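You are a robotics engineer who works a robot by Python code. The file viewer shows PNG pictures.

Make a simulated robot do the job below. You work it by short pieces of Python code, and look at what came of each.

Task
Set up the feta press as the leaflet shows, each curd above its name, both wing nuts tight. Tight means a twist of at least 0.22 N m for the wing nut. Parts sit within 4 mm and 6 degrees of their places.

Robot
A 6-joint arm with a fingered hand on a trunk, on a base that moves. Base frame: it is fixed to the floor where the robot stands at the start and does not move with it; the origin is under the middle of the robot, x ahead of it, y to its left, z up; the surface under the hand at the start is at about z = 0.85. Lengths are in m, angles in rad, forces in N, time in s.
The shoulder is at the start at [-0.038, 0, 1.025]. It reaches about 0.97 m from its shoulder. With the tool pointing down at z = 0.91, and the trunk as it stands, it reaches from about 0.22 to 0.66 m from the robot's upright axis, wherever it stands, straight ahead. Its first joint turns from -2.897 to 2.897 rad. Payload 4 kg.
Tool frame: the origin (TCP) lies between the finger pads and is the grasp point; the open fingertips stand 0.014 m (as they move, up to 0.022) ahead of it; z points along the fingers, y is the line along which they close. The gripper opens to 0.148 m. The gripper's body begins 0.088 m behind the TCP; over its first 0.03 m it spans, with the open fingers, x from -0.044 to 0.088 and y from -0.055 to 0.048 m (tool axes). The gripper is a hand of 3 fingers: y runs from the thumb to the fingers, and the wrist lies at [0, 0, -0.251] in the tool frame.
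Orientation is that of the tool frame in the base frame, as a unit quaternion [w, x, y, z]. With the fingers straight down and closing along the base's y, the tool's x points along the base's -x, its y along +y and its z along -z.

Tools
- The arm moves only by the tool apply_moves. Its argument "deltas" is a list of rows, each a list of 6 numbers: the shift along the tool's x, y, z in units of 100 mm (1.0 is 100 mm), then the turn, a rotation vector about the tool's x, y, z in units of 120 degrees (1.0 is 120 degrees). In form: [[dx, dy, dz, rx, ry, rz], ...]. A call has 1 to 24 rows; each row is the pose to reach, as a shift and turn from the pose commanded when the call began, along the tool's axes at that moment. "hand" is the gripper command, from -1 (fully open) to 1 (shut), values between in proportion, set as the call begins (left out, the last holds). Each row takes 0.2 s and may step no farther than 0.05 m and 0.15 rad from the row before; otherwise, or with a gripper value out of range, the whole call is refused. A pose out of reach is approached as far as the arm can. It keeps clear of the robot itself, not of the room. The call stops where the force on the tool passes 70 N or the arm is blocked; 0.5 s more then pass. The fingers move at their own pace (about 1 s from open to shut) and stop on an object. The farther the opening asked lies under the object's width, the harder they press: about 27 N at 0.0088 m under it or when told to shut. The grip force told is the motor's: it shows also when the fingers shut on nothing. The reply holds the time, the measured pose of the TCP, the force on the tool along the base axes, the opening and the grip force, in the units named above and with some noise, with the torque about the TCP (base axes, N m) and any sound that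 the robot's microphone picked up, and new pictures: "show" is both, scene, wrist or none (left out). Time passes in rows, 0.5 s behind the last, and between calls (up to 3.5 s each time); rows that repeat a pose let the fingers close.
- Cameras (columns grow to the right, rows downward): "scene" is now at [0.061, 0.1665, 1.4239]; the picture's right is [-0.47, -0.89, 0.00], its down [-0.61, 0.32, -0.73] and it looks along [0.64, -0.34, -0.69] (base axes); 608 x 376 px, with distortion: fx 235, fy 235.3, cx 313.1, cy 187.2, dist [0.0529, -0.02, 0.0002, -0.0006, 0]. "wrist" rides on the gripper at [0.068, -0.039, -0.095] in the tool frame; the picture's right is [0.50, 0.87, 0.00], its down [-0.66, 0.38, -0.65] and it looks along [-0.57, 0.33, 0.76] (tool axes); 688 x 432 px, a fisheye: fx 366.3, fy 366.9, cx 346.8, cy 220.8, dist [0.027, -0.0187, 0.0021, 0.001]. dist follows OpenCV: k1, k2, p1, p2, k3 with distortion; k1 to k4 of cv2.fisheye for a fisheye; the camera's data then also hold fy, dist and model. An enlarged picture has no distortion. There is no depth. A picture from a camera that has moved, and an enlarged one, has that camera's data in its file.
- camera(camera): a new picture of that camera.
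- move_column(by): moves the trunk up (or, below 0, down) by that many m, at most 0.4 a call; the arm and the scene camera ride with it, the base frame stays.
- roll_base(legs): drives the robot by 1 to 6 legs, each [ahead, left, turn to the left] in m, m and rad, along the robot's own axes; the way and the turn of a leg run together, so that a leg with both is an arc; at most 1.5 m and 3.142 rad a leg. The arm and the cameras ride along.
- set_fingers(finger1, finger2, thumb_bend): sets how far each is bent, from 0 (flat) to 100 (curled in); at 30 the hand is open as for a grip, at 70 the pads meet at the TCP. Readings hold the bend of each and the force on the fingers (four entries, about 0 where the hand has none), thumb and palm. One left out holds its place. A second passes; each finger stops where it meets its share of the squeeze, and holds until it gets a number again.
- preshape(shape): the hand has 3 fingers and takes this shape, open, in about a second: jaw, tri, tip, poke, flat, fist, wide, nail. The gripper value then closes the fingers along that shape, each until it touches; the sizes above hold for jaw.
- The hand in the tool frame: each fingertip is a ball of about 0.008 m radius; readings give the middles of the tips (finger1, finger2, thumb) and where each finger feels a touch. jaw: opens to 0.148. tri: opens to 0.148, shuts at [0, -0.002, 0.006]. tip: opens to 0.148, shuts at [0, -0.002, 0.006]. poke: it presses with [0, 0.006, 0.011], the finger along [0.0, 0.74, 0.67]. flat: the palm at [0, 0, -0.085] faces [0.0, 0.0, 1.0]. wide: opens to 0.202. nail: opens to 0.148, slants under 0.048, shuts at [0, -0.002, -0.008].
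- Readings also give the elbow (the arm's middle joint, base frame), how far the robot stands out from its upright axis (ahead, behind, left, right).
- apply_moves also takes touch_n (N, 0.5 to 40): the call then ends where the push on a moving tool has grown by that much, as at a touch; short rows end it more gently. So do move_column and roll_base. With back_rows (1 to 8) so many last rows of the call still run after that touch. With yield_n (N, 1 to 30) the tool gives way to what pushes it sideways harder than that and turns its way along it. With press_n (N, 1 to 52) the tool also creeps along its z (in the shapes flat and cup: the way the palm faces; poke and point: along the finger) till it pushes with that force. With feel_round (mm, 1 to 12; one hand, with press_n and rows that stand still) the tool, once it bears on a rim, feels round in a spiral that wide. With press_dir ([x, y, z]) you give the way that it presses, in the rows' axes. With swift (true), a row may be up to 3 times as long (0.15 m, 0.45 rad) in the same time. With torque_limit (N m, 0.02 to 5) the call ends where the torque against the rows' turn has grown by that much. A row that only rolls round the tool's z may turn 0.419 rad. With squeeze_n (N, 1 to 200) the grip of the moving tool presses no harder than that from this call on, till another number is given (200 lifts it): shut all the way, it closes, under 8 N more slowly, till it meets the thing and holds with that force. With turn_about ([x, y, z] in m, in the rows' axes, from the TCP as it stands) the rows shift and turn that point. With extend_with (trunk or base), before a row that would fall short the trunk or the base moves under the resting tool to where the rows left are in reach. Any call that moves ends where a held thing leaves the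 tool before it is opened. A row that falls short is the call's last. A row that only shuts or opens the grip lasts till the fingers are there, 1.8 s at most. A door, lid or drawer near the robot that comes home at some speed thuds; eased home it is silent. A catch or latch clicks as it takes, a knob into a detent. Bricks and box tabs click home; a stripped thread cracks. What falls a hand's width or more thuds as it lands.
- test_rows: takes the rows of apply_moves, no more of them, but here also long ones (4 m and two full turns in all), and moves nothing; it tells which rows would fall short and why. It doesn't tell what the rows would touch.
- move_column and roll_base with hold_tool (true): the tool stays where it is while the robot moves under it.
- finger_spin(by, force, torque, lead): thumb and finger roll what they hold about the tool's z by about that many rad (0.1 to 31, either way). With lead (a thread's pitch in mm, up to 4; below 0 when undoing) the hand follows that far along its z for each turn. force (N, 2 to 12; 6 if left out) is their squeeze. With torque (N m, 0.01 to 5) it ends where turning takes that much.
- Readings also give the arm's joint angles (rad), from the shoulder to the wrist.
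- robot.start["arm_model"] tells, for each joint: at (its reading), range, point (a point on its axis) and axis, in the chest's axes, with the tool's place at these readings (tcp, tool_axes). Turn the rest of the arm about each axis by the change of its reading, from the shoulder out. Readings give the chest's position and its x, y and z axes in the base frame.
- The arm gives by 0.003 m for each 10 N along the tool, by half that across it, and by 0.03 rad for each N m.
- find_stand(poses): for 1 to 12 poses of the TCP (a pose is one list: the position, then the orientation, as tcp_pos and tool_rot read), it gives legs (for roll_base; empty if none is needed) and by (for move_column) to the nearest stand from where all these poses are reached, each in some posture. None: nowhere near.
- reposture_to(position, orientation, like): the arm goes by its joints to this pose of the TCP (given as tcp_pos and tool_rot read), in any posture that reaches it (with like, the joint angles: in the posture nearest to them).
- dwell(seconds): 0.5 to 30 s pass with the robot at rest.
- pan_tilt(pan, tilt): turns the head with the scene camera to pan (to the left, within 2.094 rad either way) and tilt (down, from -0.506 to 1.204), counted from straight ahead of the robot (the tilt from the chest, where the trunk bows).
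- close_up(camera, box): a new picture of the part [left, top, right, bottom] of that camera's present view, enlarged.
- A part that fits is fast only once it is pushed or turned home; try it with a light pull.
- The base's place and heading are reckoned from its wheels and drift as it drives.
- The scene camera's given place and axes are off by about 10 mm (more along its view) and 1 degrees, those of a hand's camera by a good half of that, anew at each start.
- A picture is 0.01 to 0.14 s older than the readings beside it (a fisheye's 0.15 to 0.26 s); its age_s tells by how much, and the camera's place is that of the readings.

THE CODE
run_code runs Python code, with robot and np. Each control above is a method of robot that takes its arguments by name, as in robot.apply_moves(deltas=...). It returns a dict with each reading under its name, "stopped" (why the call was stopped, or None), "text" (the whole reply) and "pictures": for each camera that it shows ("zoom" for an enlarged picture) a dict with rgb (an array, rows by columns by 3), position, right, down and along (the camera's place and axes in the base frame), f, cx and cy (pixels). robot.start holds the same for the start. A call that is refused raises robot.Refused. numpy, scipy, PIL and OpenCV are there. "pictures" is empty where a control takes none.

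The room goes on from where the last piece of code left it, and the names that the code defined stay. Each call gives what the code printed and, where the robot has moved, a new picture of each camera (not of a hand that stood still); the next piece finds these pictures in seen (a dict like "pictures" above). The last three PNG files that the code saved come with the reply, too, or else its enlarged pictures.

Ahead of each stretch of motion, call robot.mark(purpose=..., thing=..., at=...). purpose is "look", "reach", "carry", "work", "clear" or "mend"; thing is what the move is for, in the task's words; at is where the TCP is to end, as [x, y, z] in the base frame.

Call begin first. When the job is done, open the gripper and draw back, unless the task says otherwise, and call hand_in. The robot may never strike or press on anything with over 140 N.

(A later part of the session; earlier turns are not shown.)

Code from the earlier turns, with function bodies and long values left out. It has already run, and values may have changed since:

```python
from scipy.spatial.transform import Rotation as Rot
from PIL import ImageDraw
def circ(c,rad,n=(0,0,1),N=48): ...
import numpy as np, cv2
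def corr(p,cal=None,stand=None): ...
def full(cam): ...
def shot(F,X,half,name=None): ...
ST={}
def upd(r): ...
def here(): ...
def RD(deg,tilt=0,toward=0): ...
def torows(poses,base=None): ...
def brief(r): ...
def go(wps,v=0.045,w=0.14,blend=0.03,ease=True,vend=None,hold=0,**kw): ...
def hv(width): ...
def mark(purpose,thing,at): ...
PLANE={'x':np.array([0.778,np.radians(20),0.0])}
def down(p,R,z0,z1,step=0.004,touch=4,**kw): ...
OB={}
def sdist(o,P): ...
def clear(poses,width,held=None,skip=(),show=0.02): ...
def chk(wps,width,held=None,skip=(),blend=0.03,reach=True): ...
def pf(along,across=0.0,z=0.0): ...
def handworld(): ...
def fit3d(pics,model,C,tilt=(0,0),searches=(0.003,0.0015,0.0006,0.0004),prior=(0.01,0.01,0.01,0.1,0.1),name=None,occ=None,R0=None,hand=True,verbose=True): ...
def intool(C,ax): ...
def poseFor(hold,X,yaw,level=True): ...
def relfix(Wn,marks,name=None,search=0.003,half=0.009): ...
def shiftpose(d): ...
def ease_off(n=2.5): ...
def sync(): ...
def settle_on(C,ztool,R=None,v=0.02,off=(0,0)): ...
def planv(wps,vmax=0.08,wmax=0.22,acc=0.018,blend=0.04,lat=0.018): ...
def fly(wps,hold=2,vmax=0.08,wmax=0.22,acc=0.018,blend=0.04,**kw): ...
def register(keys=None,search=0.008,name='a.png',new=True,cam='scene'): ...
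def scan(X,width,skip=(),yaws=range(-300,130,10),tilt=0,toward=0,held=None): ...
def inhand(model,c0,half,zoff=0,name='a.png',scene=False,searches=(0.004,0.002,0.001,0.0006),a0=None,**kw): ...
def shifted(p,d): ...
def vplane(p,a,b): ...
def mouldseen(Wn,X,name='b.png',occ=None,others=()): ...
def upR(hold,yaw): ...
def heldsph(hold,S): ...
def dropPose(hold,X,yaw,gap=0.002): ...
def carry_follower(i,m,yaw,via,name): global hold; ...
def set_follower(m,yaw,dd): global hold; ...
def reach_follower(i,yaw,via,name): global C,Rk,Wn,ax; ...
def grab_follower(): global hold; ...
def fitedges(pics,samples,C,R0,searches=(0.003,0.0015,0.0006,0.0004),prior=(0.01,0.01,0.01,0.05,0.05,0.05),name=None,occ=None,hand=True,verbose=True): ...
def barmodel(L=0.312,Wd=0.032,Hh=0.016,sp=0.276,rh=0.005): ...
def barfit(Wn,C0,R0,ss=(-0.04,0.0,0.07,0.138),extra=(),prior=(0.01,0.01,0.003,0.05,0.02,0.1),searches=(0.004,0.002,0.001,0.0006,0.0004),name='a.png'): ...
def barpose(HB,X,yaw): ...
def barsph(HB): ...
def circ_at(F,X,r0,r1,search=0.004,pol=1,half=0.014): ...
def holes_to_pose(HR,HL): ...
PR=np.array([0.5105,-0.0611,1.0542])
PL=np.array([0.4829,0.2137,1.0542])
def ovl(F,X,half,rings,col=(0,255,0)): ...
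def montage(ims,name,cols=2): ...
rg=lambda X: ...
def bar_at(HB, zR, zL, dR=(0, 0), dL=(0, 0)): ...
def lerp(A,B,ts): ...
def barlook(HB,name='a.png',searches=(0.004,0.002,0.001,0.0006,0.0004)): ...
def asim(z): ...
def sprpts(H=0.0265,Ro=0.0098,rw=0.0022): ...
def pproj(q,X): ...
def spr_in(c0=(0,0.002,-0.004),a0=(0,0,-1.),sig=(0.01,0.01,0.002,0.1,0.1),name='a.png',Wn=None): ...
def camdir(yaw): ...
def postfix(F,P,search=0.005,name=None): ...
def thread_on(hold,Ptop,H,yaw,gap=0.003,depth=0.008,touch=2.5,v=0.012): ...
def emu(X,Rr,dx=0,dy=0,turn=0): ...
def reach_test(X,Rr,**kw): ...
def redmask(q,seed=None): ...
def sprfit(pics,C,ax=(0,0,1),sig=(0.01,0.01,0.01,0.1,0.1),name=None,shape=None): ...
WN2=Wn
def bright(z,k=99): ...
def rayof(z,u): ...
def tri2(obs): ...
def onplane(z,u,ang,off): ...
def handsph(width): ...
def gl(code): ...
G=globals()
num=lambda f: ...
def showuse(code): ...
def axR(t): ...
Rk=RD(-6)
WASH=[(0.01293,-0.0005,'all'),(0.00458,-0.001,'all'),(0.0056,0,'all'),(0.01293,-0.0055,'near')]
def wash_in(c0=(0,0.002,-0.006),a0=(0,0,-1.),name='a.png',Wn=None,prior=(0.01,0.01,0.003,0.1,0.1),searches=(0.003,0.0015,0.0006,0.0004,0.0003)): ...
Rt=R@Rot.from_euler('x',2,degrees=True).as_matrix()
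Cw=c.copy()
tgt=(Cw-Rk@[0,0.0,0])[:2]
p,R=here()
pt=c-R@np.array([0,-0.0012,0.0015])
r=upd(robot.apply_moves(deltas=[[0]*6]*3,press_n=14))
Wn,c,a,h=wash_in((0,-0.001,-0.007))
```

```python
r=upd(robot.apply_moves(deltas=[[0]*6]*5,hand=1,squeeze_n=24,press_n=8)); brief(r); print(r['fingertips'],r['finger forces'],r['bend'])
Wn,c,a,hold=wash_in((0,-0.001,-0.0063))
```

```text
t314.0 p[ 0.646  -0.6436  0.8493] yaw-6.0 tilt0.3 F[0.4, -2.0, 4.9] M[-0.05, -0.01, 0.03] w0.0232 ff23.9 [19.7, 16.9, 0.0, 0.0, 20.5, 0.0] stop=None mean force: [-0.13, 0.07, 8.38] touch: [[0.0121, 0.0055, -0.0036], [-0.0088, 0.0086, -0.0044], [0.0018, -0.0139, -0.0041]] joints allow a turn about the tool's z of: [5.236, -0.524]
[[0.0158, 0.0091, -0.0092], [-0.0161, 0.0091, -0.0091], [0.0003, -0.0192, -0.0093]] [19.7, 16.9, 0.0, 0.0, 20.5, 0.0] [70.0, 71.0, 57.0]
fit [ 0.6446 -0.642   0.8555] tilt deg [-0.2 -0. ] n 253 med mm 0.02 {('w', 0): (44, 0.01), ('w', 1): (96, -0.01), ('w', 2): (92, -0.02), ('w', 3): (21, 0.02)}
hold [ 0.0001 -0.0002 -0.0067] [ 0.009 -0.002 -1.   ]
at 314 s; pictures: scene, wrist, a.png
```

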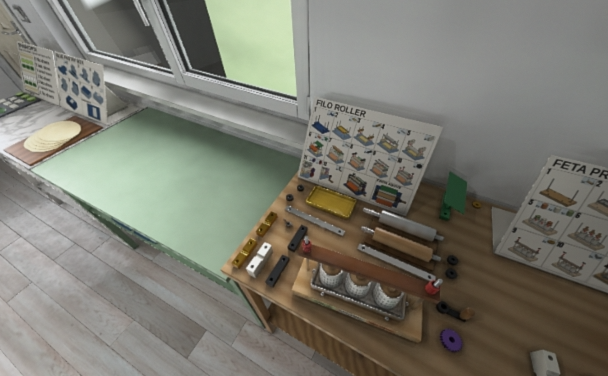

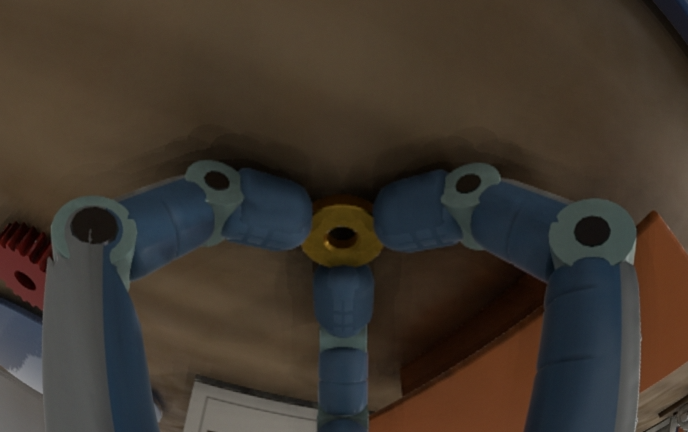

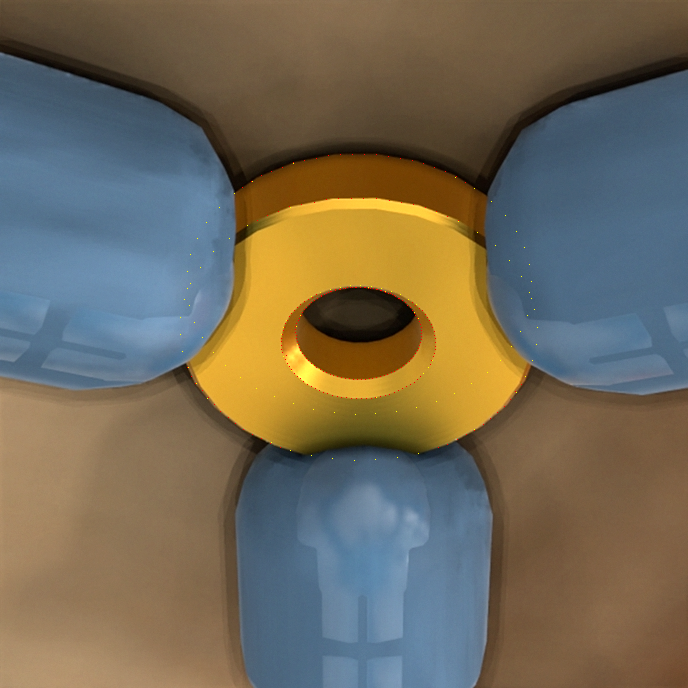

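```python
p,R=here()
mark('carry','washer',np.r_[PR[:2],1.029])
r=upd(robot.apply_moves(deltas=torows([(p+[0,0,d],R) for d in (0.006,0.014,0.022,0.028,0.028)]))); brief(r); print(r['fingertips'],r['finger forces'],r['bend'])
Wn,c,a,hold=wash_in(hold[0],hold[1])
```

```text
t315.2 p[ 0.6443 -0.643   0.8751] yaw-5.9 tilt0.5 F[-0.4, 0.0, -0.1] M[-0.01, 0.02, 0.02] w0.0213 ff24.3 [19.4, 17.1, 0.0, 0.0, 18.3, 0.0] stop=None touch: [[0.0115, 0.0051, -0.0038], [-0.0091, 0.0076, -0.0039], [0.002, -0.0136, -0.0044]] joints allow a turn about the tool's z of: [5.236, -0.524]
[[0.0158, 0.0091, -0.0092], [-0.0161, 0.0091, -0.0091], [0.0001, -0.0179, -0.0091]] [19.4, 17.1, 0.0, 0.0, 18.3, 0.0] [70.0, 71.0, 57.0]
fit [ 0.6434 -0.6416  0.8806] tilt deg [-1.  -1.3] n 248 med mm 0.02 {('w', 0): (39, 0.0), ('w', 1): (96, 0.0), ('w', 2): (93, -0.02), ('w', 3): (20, 0.0)}
hold [ 0.0002  0.0002 -0.0063] [ 0.023 -0.024 -0.999]
at 315 s; pictures: scene, wrist, a.png
```

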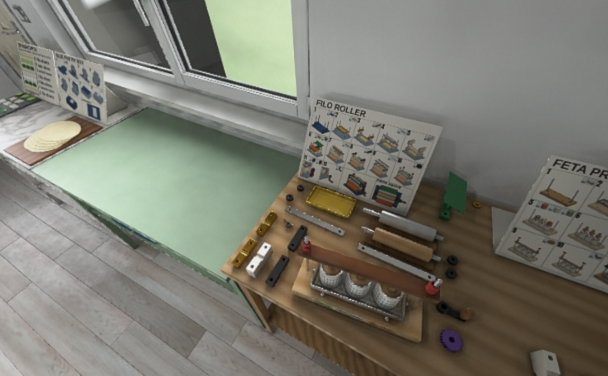

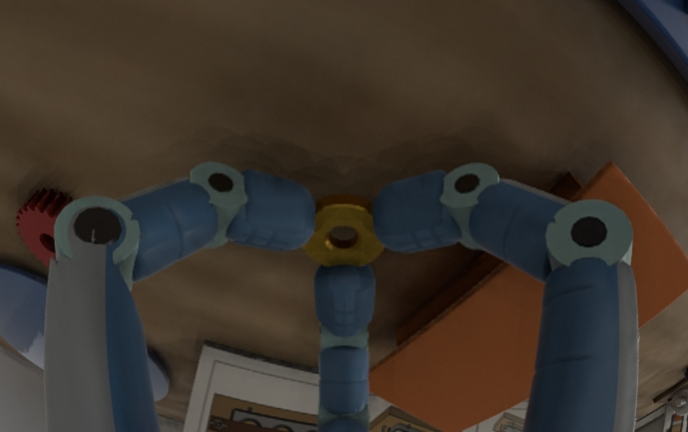

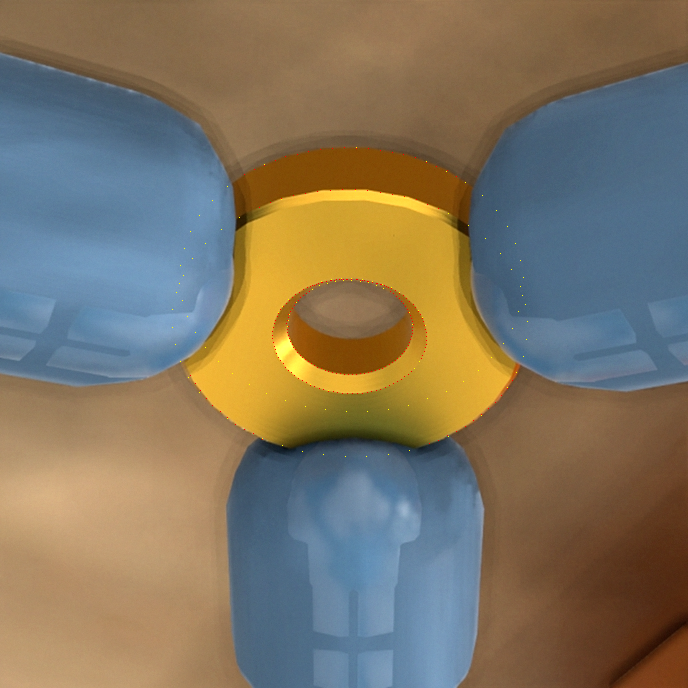

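```python
SW=np.array([[0,0,0.003,0.0135]]); YR=-82
p,R=here(); pe,Re=poseFor(hold,PR+[0,0,0.006+0.010]-camdir(YR)*0.011,YR)
wps=[(p+[0,0,0.07],R),(np.array([0.635,-0.58,1.03]),RD(-15)),(np.array([0.57,-0.25,1.10]),RD(-62)),(pe+[0.008,-0.025,0.02],Re),(pe,Re)]
chk(wps,0.023,held=heldsph(hold,SW))
```

```text
clear mm (of 89): {'postR': (0.6, 88)}
every row is in reach
at 315 s; pictures: scene, wrist
```

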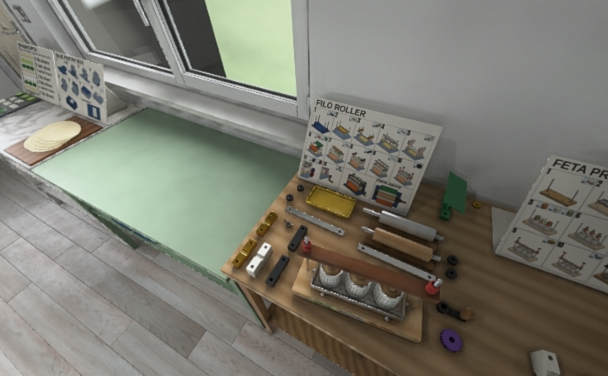

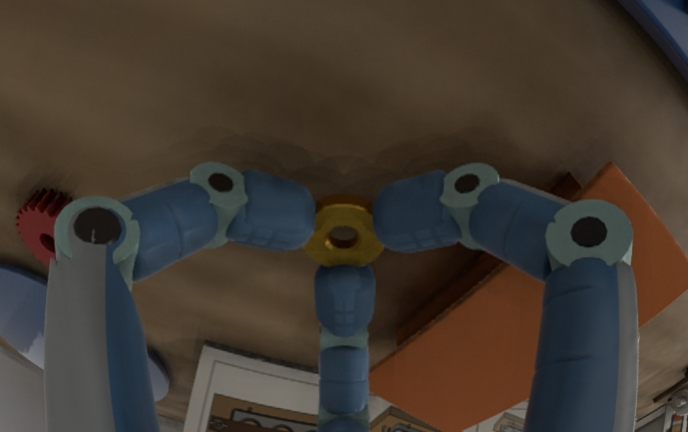

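```python
SW=np.array([[0.009*np.cos(t),0.009*np.sin(t),0.003,0.0045] for t in np.linspace(0,2*np.pi,8,endpoint=False)]+[[0,0,0.003,0.0045]])
r=fly(wps,hold=2); print(r['fingertips'],r['finger forces'])
Wn,c,a,hold=wash_in(hold[0],hold[1]); Sn=full('scene')
fw=postfix(Wn,PR)
zs=shot(Sn,c-[0,0,0.01],0.025); zw=shot(Wn,PR+[0,0,0.005],0.02)
montage([fw['img'].resize((376,376)),asim(zs),asim(zw)],'b.png',2)
print('washer - post',((c-fw['X'])*1e3).round(1))
```

```text
rows 18 k 1 t319.0 p[ 0.5163 -0.0702  1.0619] yaw-81.8 tilt1.6 F[-0.4, -0.2, 0.2] M[-0.02, 0.0, -0.02] w0.0209 ff24.4 [18.7, 16.9, 0.0, 0.0, 19.1, 0.1] stop=None mean force: [-0.25, 0.02, 0.2] touch: [[0.012, 0.0056, -0.0032], [-0.0095, 0.0066, -0.0043], [0.0017, -0.0129, -0.0031]] joints allow a turn about the tool's z of: [2.793, -3.142]
[[0.0158, 0.0091, -0.0092], [-0.0132, 0.007, -0.0095], [0.0001, -0.0179, -0.0091]] [18.7, 16.9, 0.0, 0.0, 19.1, 0.1]
fit [ 0.5151 -0.0704  1.0688] tilt deg [-0.6 -0.8] n 237 med mm 0.01 {('w', 0): (32, -0.01), ('w', 1): (96, 0.0), ('w', 2): (89, -0.01), ('w', 3): (20, 0.01)}
hold [ 0.    -0.    -0.006] [ 0.01  -0.031 -0.999]
post seen [-0.28  0.69  0.  ] 0.00295 0.46
washer - post [  4.9 -10.   14.6]
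at 319 s; pictures: scene, wrist, a.png, b.png
```

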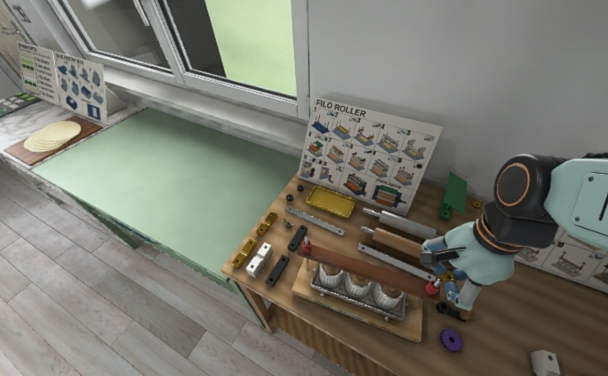

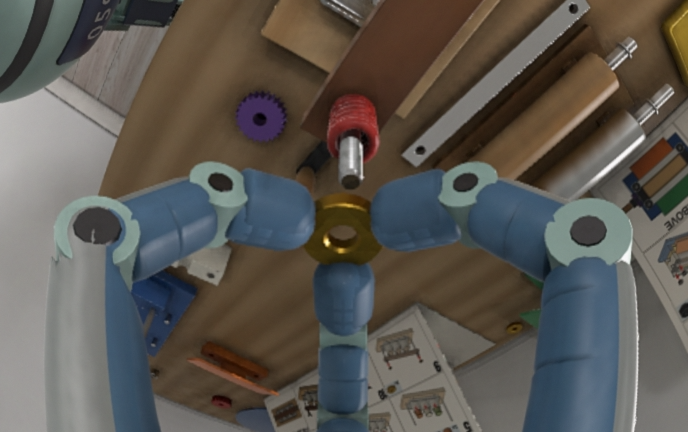

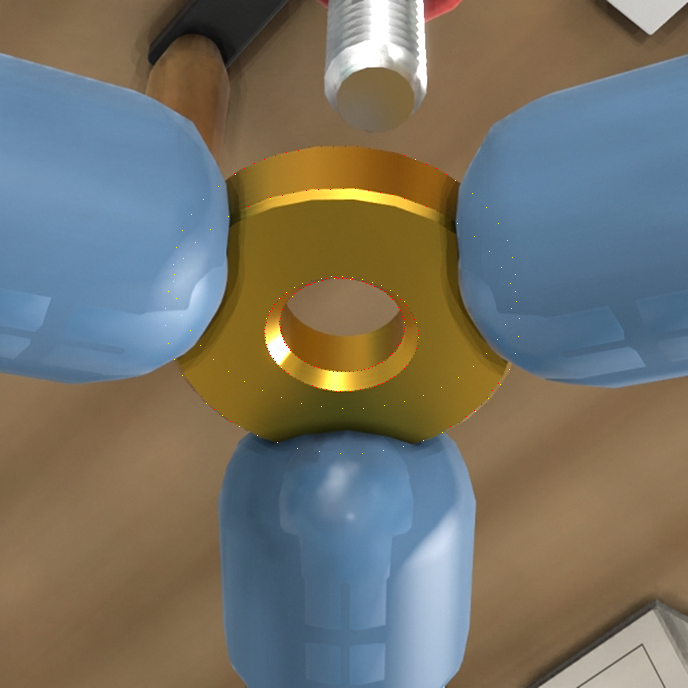

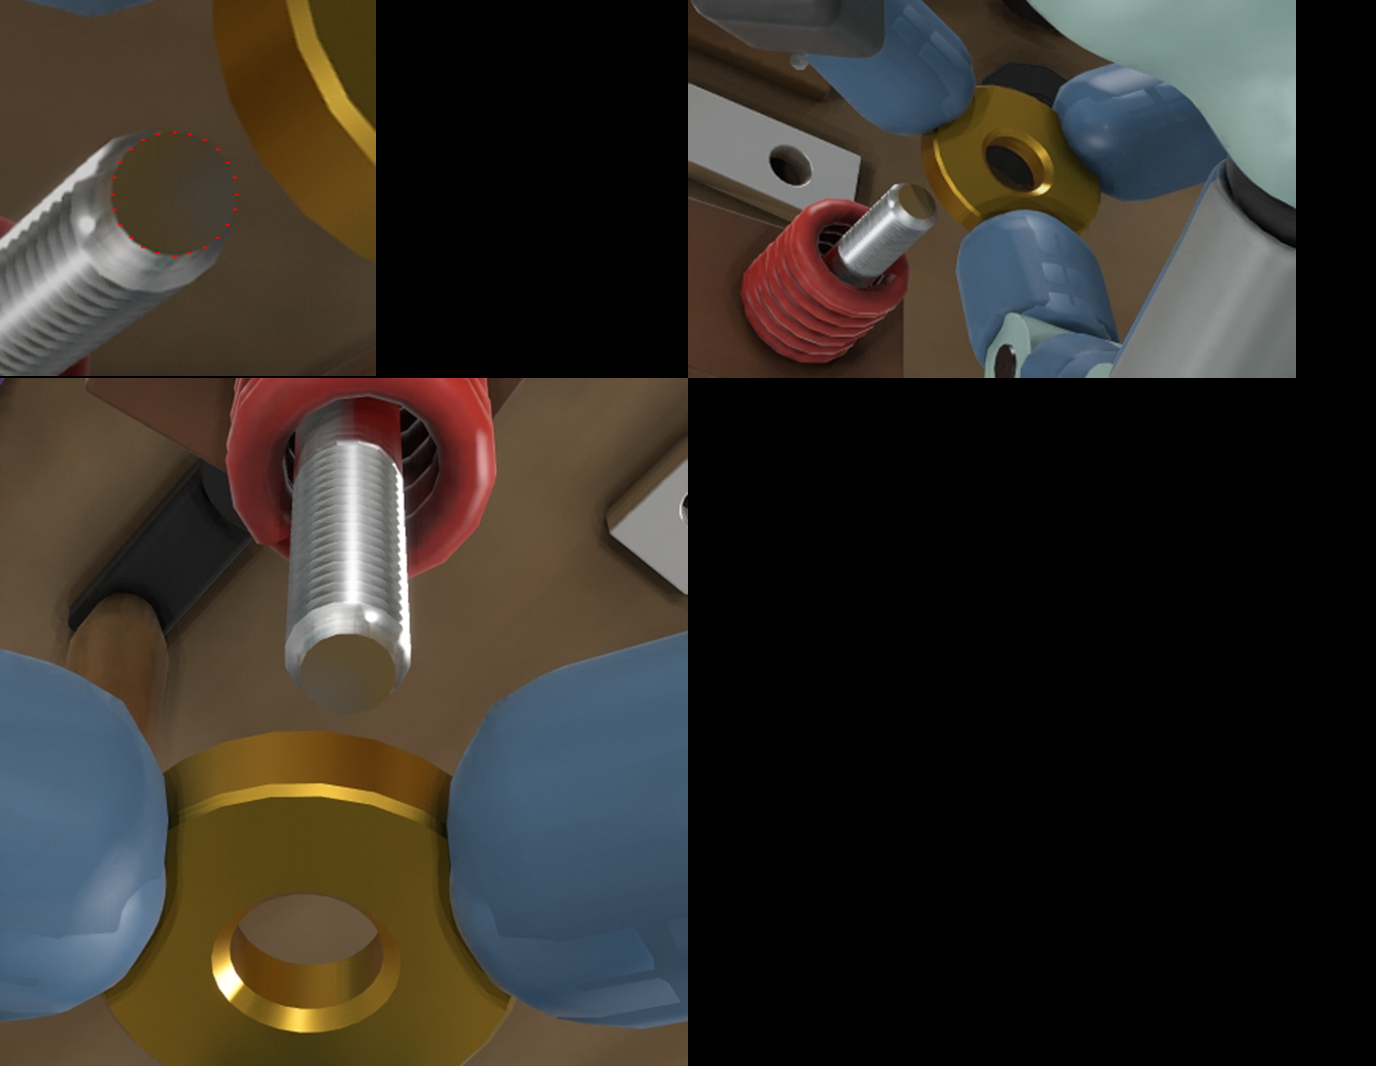

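```python
def relcombine(obs,dz0,sz=0.0008,s=(0.00015,0.0003)):
    # obs: (camera place, part seen, post seen); unknown: part - post
    A=np.zeros((3,3)); b=np.zeros(3); A[2,2]+=1/sz**2; b[2]+=dz0/sz**2
    for (o,X,P),s_ in zip(obs,s):
        u=X-o; u/=np.linalg.norm(u); M=(np.eye(3)-np.outer(u,u))/s_**2; A+=M; b+=M@(X-P)
    d=np.linalg.solve(A,b); print('each',[((X-P)*1e3).round(1).tolist() for o,X,P in obs],'->',(d*1e3).round(2)); return d
fs=postfix(Sn,PR,0.002)
cs,as_=fit3d([zs],WASH,c-(fw['X']-PR),tilt=(-a[1],a[0]),searches=(0.0015,0.001,0.0006,0.0004),prior=(0.01,0.01,0.0001,0.01,0.01),name='a.png')
d=relcombine([(corr(Wn)['position'],c,fw['X']),(corr(Sn)['position'],cs,fs['X'])],c[2]-PR[2])
```

```text
post seen [0.06 0.34 0.  ] 0.00295 0.61
fit [ 0.5163 -0.0704  1.0688] tilt deg [-0.7 -0.9] n 239 med mm 0.04 {('s', 0): (36, 0.01), ('s', 1): (96, -0.03), ('s', 2): (89, -0.01), ('s', 3): (18, -0.02)}
each [[4.9, -10.0, 14.6], [5.7, -9.7, 14.6]] -> [ 4.68 -9.51 15.21]
at 319 s; pictures: a.png
```

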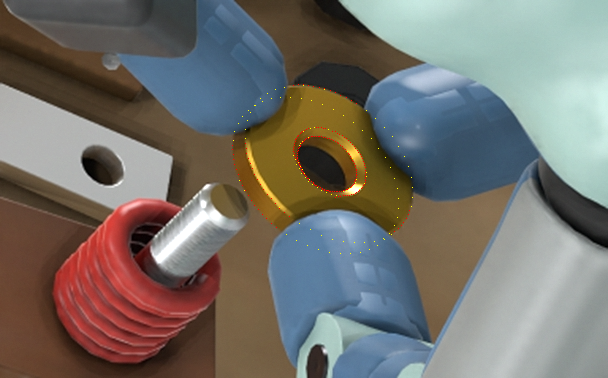

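```python
r,pa,Ra=thread_on(hold,c-np.array([0.0049,-0.0096,0.015]),0.006,YR,gap=0.003,depth=0.007,touch=2.5)
Wn,c,a,hold=wash_in(hold[0],hold[1])
```

```text
t321.1 p[ 0.5116 -0.0623  1.0476] yaw-82.0 tilt1.9 F[-0.3, 0.2, -0.1] M[0.01, 0.0, 0.01] w0.0209 ff24.1 [18.7, 17.2, 0.0, 0.0, 20.2, 0.1] stop=None touch: [[0.0123, 0.0049, -0.0028], [-0.0085, 0.0064, -0.0038], [0.0022, -0.0132, -0.0031]] joints allow a turn about the tool's z of: [2.793, -3.142]
aim z [ 0.51   -0.0608  1.0467] touch would be at z 1.0537
fit [ 0.5119 -0.0607  1.052 ] tilt deg [ 0.1 -0.4] n 243 med mm 0.02 {('w', 0): (32, -0.01), ('w', 1): (96, -0.0), ('w', 2): (95, -0.0), ('w', 3): (20, 0.02)}
hold [-0.0001 -0.     -0.006 ] [ 0.006 -0.03  -1.   ]
at 321 s; pictures: scene, wrist, a.png
```

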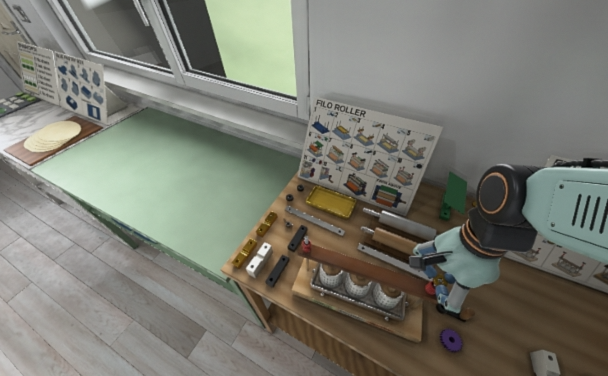

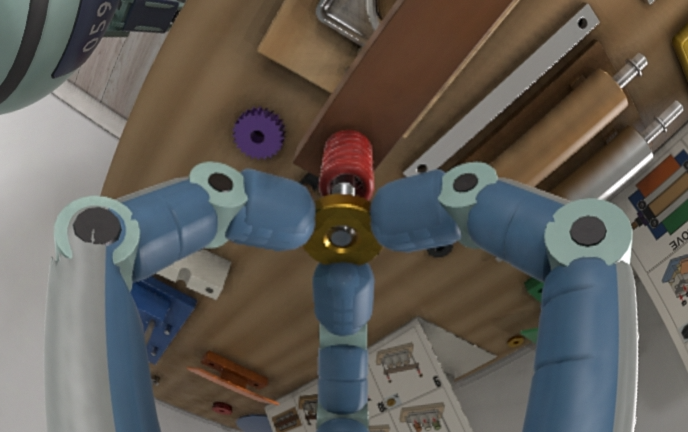

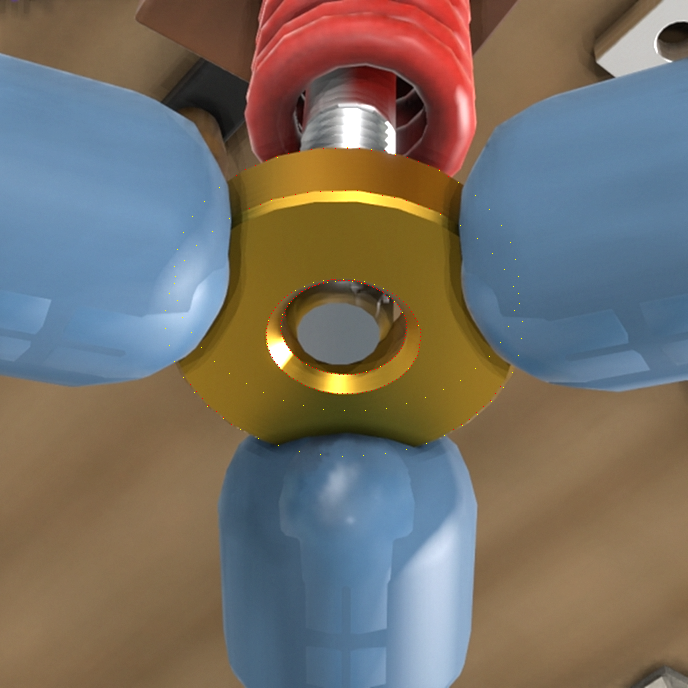

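```python
p=ST['pos']; p,R=here()
r=down(p,R,p[2]-0.004,p[2]-0.018,step=0.004,touch=2)
Wn,c,a,hold=wash_in(hold[0],hold[1]); Sn=full('scene')
montage([asim(shot(Sn,np.r_[PR[:2],1.025],0.03)),ovl(Sn,np.r_[PL[:2],1.02],0.03,[(np.r_[PL[:2],0.9993],0.016)])],'b.png')
Z1s=shot(Sn,np.array([0.92,-0.19,0.93]),0.12); Z1w=shot(Wn,np.array([0.92,-0.19,0.93]),0.14)
```

```text
t322.3 p[ 0.5111 -0.0632  1.0401] yaw-82.0 tilt1.9 F[-0.7, 0.0, 0.2] M[0.01, 0.02, -0.02] w0.0209 ff23.8 [18.6, 17.2, 0.0, 0.1, 20.3, 0.1] stop=stopped in row 4: the force on the tool changed by as much as was asked; the commanded pose now lies on the row's line, as far along as the tool got touch: [[0.0117, 0.0052, -0.0035], [-0.0089, 0.0063, -0.0033], [0.0015, -0.0126, -0.0029]] joints allow a turn about the tool's z of: [2.793, -3.142] stopped in row 4: the force on the tool changed by as much as was asked; the commanded pose now lies on the row's line, as far along as the tool got
fit [ 0.5097 -0.0616  1.0458] tilt deg [ 1.5 -1.9] n 185 med mm 0.06 {('w', 0): (33, -0.01), ('w', 1): (82, -0.01), ('w', 2): (70, 0.01)}
hold [-0.0013  0.0007 -0.005 ] [-0.024 -0.009 -1.   ]
at 322 s; pictures: scene, wrist, a.png, b.png
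```

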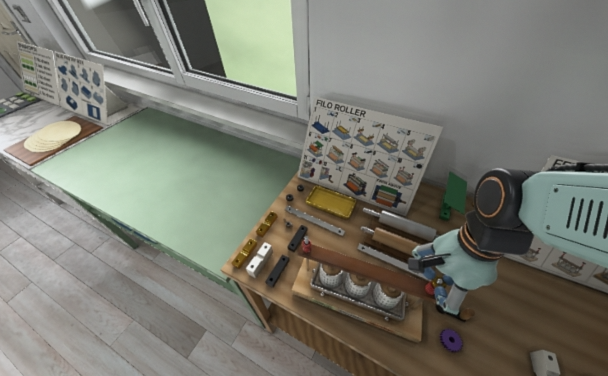

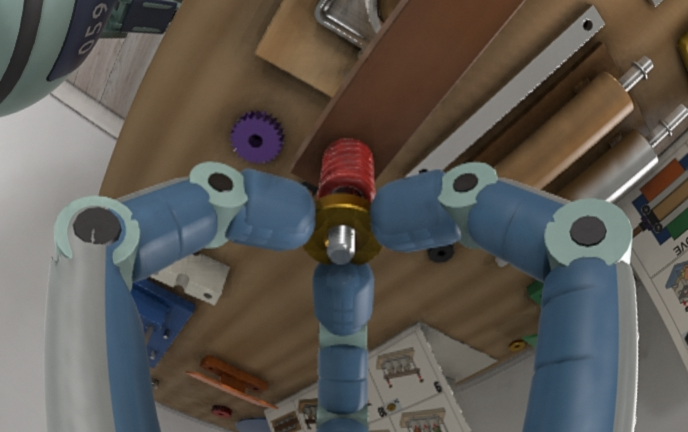

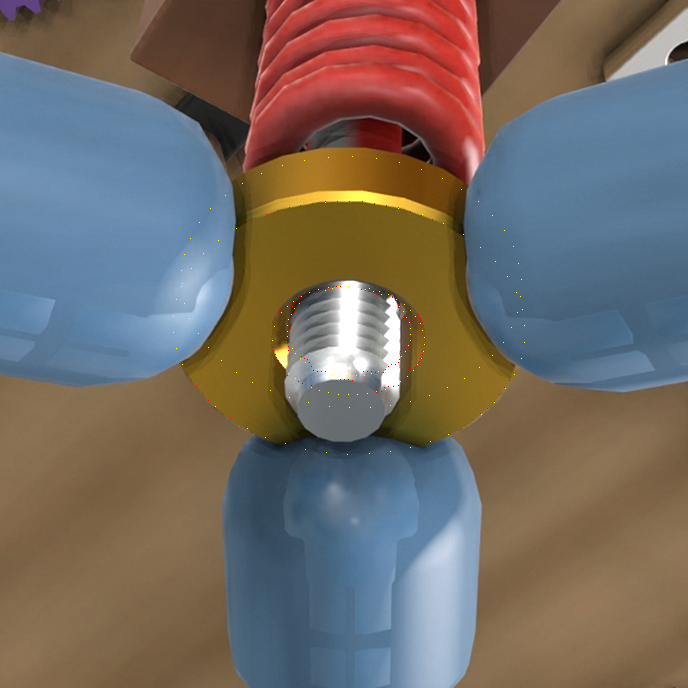

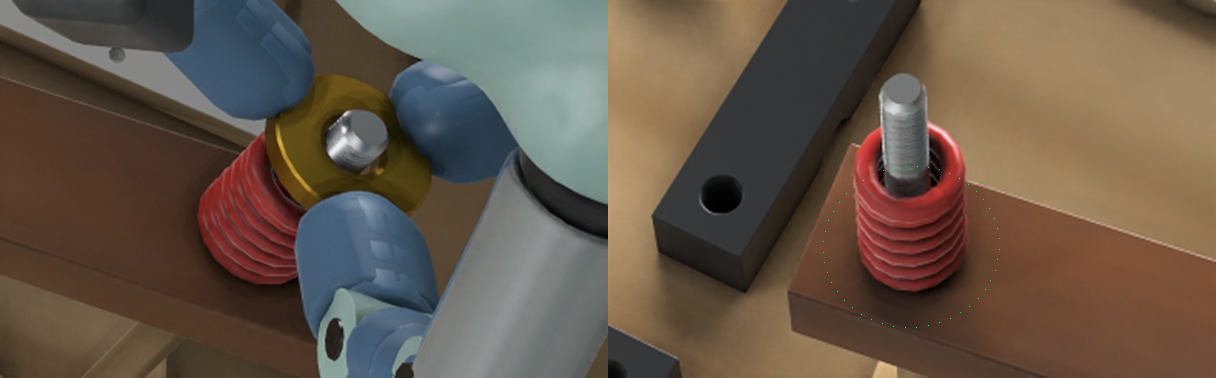

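```python
p,R=here(); hold=(np.array([0,0,-0.006]),np.array([0.006,-0.03,-1.]))
r=down(p,R,p[2]-0.0035,p[2]-0.0105,step=0.0035,touch=4)
Wn=sync(); Sn=full('scene'); fw=postfix(Wn,PR,0.004)
montage([asim(shot(Sn,np.r_[PR[:2],1.025],0.03)),ovl(Sn,np.r_[PL[:2],1.02],0.03,[(np.r_[PL[:2],0.9993],0.016)]),asim(shot(Wn,np.r_[PR[:2],1.035],0.025))],'b.png')
montage([bright(Z1s),bright(Z1w)],'a.png')
```

```text
t323.3 p[ 0.5112 -0.0618  1.0289] yaw-82.0 tilt1.9 F[0.6, -0.5, -0.2] M[-0.05, 0.02, 0.02] w0.0209 ff23.9 [18.8, 17.5, 0.0, 0.0, 20.4, 0.0] stop=None touch: [[0.0126, 0.0052, -0.0025], [-0.0093, 0.007, -0.0044], [0.0015, -0.0134, -0.0031]] joints allow a turn about the tool's z of: [2.793, -3.142]
post seen [-3.18  2.62  0.  ] 0.00281 0.67
at 323 s; pictures: scene, wrist, b.png, a.png
```

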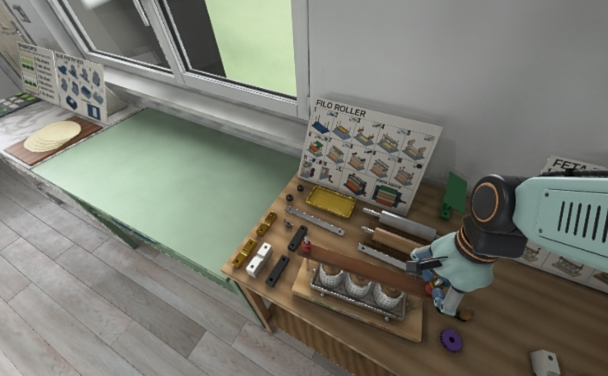

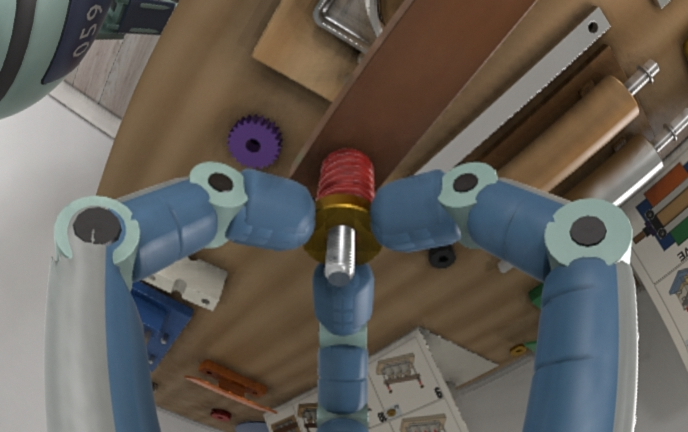

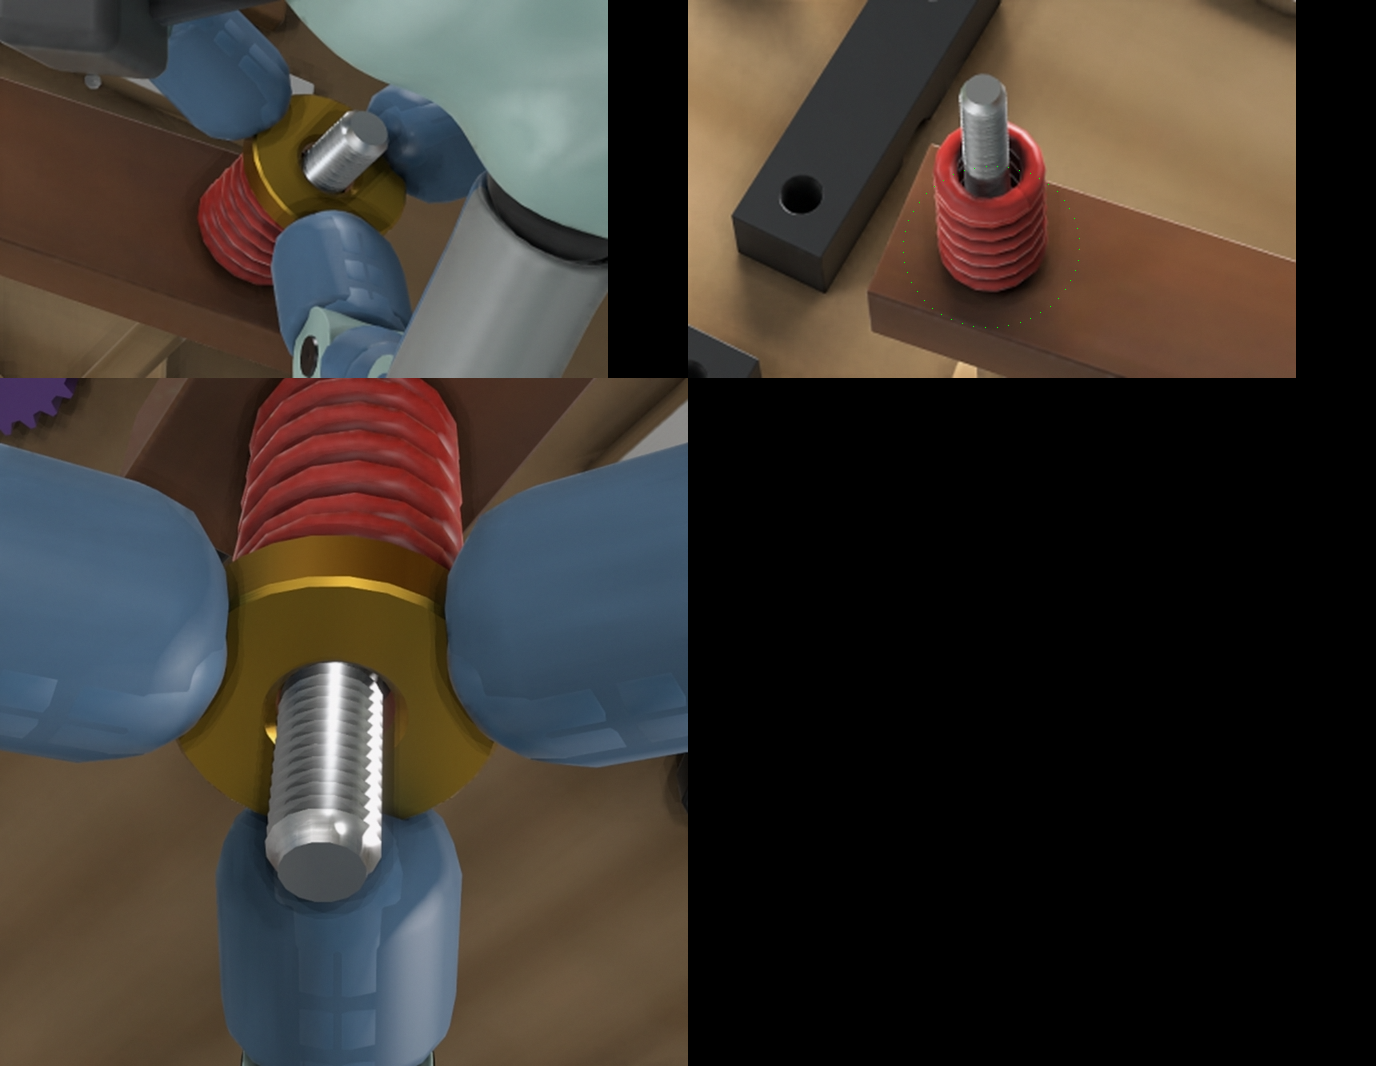

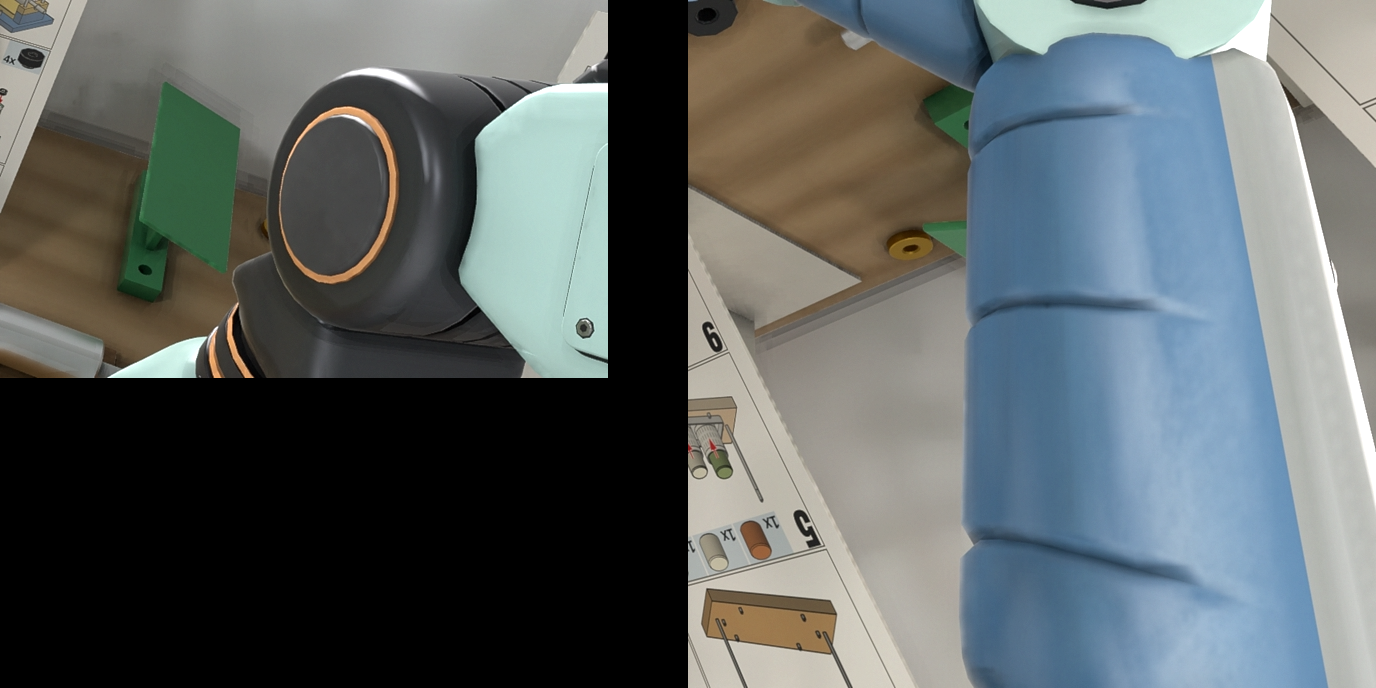

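```python
p,R=here(); Wc=p+R@[0,0,-0.251]; zwr=shot(Sn,Wc-[0,0,0.04],0.12)
q=corr(zwr); I=bright(zwr).resize((1216,752)); D=ImageDraw.Draw(I)
el=np.array(ST['r']['elbow']); fa=Wc-el; fa[2]=0; fa/=np.linalg.norm(fa); side=np.array([-fa[1],fa[0],0])
def dot(X,col,txt=''):
    u=pproj(q,np.array([X]))[0]*2; D.ellipse([u[0]-3,u[1]-3,u[0]+3,u[1]+3],fill=col); D.text((u[0]+4,u[1]-4),txt,fill=col)
for s in np.arange(-0.06,0.07,0.01): dot(Wc+side*s,(255,0,0),f'{s*100:.0f}')
for z in (0.1,0.13,0.16,0.19,0.22):
    for c_ in circ(p+R@[0,0,-z],0.046,N=60): u=pproj(q,np.array([c_]))[0]*2; D.point(tuple(u),fill=(255,255,0))
I.save('a.png'); print(Wc,side,q['position'])
print(PLANE); print([k for k in G if k.startswith('leaf') or k.startswith('LEAF')])
```

```text
[ 0.51816684 -0.06393602  1.27915595] [-0.29924852  0.95417521  0.        ] [0.24908538 0.08375664 1.51591754]
{'x': array([0.77422092, 0.52105121, 0.00155403])}
['leafframe', 'leafimg', 'leafX', 'leafmatch']
at 323 s; pictures: a.png
```

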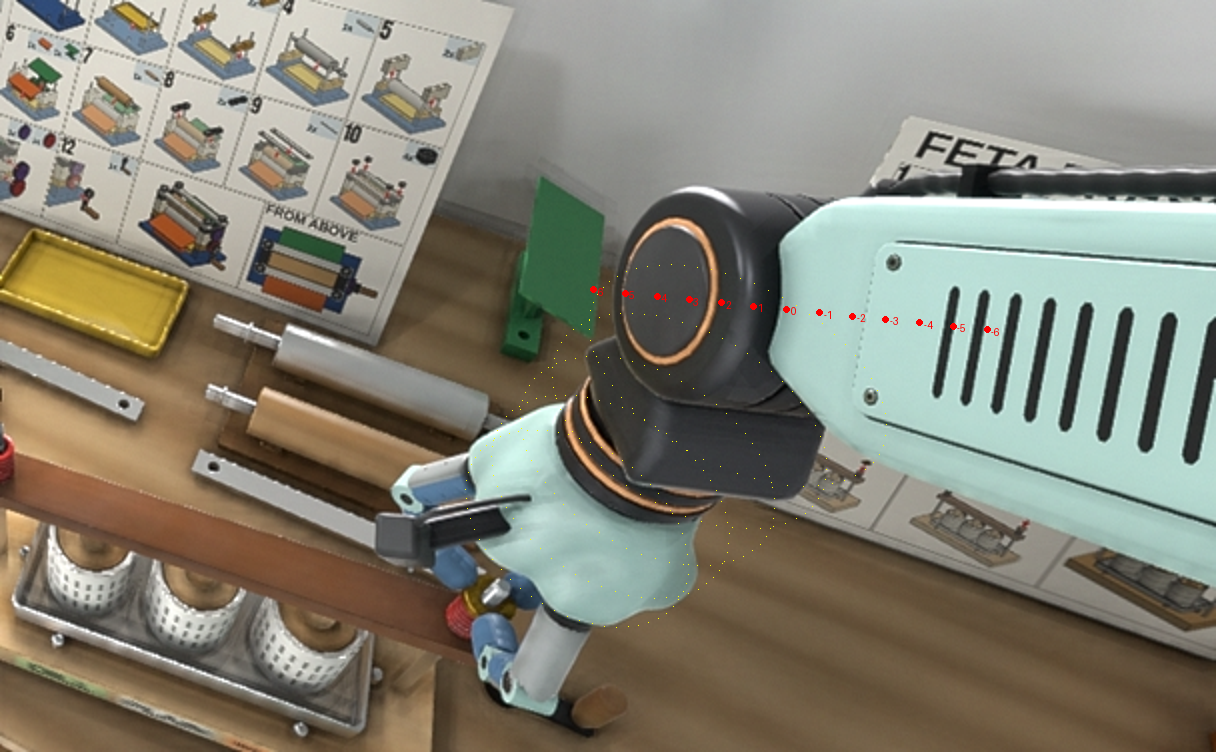

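```python
_,o_,eu,ev,hw=OB['leaf']; nl=np.cross(eu,ev)
def onleaf(z,u): o,d=rayof(z,u); return o+d*((o_-o)@nl)/(d@nl)
print('top-left',onleaf(zwr,(912/2,118/2)).round(4),'edge',onleaf(zwr,(870/2,190/2)).round(4))
gs=shot(Sn,np.array([0.89,-0.125,0.89]),0.06); gw=shot(Wn,np.array([0.89,-0.125,0.89]),0.11); lw=shot(Wn,np.array([0.86,-0.26,0.98]),0.16)
montage([bright(gs),bright(gw),bright(lw),bright(shot(WN2,np.array([0.86,-0.26,0.98]),0.16)) if False else bright(gs)],'a.png')
```

```text
top-left [ 0.9257 -0.2555  1.1144] edge [ 0.8998 -0.2552  1.0693]
Traceback (most recent call last):
  File "code195", line 5, in <module>
    montage([bright(gs),bright(gw),bright(lw),bright(shot(WN2,np.array([0.86,-0.26,0.98]),0.16)) if False else bright(gs)],'a.png')
                                   ~~~~~~^^^^
  File "code168", line 5, in bright
    a_=z['rgb'].astype(float); return Image.fromarray(np.clip(a_*(235/max(np.percentile(a_,k),40)),0,255).astype(np.uint8))
       ~^^^^^^^
TypeError: 'NoneType' object is not subscriptable
at 323 s; pictures: 1120_zoom.png, 1121_zoom.png
```

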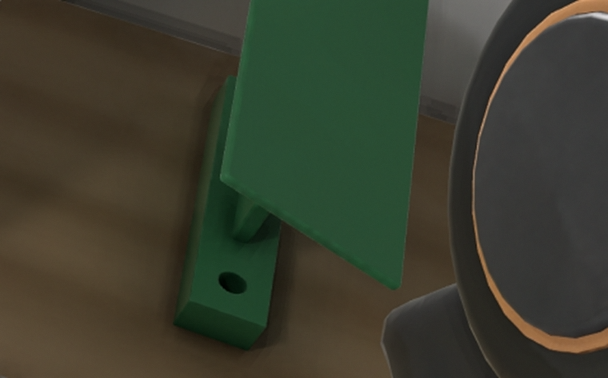

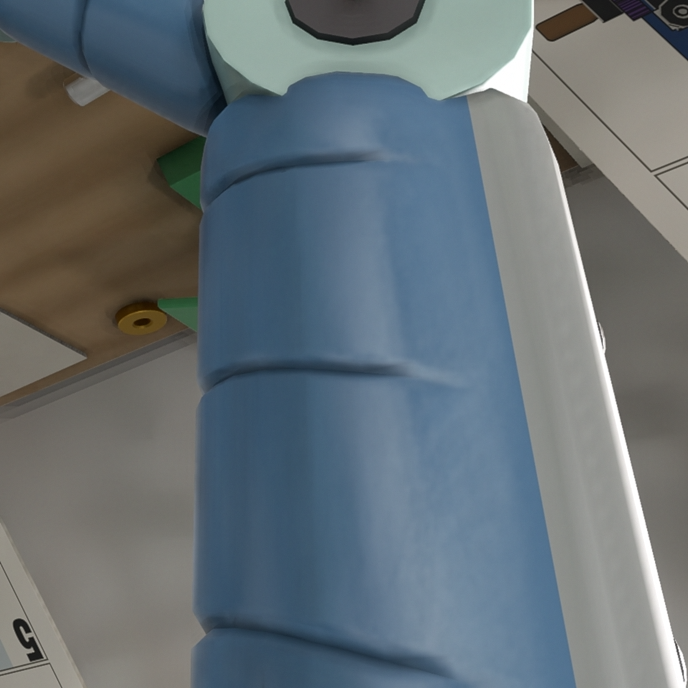

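```python
G0,e=tri2([(gs,(399,289)),(gw,(156,298))]); print('near low',G0.round(4),e)
def atz(z,u,h): o,d=rayof(z,u); return o+d*(h-o[2])/d[2]
g2=shot(Sn,np.array([0.89,-0.125,0.92]),0.09); bright(g2).save('a.png')
for dz in (0.015,0.021,0.027):
    G1=atz(gs,(221,179),G0[2]+dz); G2=atz(zwr,(605/2,215/2),G0[2]); G3=atz(zwr,(540/2,178/2),G0[2]+dz)
    print(dz,G1.round(4),G2.round(4),G3.round(4),np.linalg.norm(G1-G0).round(4),np.linalg.norm(G2-G0).round(4),np.degrees(np.arccos((G1-G0)@(G2-G0)/np.linalg.norm(G1-G0)/np.linalg.norm(G2-G0))).round(1))
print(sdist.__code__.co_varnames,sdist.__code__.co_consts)
```

```text
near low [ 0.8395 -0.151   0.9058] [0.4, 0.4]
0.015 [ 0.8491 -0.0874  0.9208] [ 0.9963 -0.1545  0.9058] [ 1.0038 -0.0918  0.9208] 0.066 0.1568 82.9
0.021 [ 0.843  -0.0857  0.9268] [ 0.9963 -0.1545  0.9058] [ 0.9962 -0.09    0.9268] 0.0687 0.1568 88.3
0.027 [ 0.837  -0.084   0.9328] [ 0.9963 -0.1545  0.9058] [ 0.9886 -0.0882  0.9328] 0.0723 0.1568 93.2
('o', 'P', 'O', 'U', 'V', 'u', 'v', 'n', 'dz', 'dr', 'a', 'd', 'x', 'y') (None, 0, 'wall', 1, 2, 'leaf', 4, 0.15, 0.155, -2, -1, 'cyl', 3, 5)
at 323 s; pictures: a.png
```

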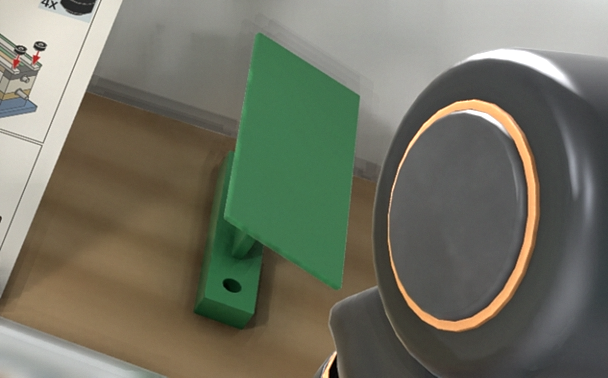

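```python
OB['leaf']=('leaf',o_,eu,ev,0.205); del OB['green']
for i,t in enumerate(np.arange(1,16,2)/16):
    y_=-0.1528+0.066*t; z_=0.9058+0.021*t; OB[f'gp{i}']=('box',0.917,y_,-1.3,0.079,0.0042,z_-0.005,z_+0.0015)
OB['gbase']=('box',0.8925,-0.1123,-1.3,0.052,0.012,0.85,0.868); OB['gpost']=('box',0.8925,-0.1123,-1.3,0.022,0.006,0.85,0.915)
OB['spR']=('cyl',float(PR[0]),float(PR[1]),0.013,0.999,1.0355)
p,R=here()
mark('clear','washer',p+[0.01,-0.005,0.06])
r=fly([(p+[0,0,0.04],R),(p+[0.01,-0.005,0.06],RD(-90))],hold=0,pre=1,hand=hv(0.036))
mark('reach','washer',[0.915,-0.207,0.875])
r=upd(robot.set_fingers(finger1=0,finger2=100,thumb_bend=100)); print(r['text'])
```

```text
rows 6 k 1 t325.6 p[ 0.5227 -0.0652  1.0886] yaw-89.9 tilt0.3 F[-0.1, -0.4, -0.4] M[-0.03, 0.0, 0.01] w0.0365 ff0.0 [0.1, 0.0, 0.1, 0.1, 0.1, 0.0] stop=None joints allow a turn about the tool's z of: [2.618, -3.316]
t: 326.9
tcp_pos: [0.5191, -0.0605, 1.0887]
tool_rot: [-0.002, 0.704, 0.71, -0.001]
wrist_force: [0.3, -0.6, 0.0]
mean force: [-0.2, 0.07, 0.0]
moment: [0.0, -0.01, 0.01]
width: 0.0557
finger_force: 0.0
shape: fingers
bend: [35.0, 74.0, 78.0]
finger forces: [0.0, 0.0, 0.0, 0.0, 0.0, 0.0]
fingertips: [[0.0628, 0.0361, -0.0024], [-0.0091, 0.0143, -0.0142], [-0.0001, 0.0064, -0.0146]]
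joint angles: [-0.201, -0.14, 0.0, 2.166, -0.03, 0.988, 0.304]
elbow: [0.224, -0.1581, 1.5031]
trunk travel left (down, up): [-0.274, 0.043]
robot x, y, heading: [0.213, -0.1535, 0.097]
stands out: [0.372, 0.279, 0.362, 0.26]
chest position: [0.1585, -0.1599, 1.1281]
chest axes: [[0.9863, 0.0967, -0.1335], [-0.0976, 0.9952, 0.0], [0.1329, 0.013, 0.9911]]
head pan, tilt: [0.349, 0.85]
at 327 s; pictures: scene, wrist
```

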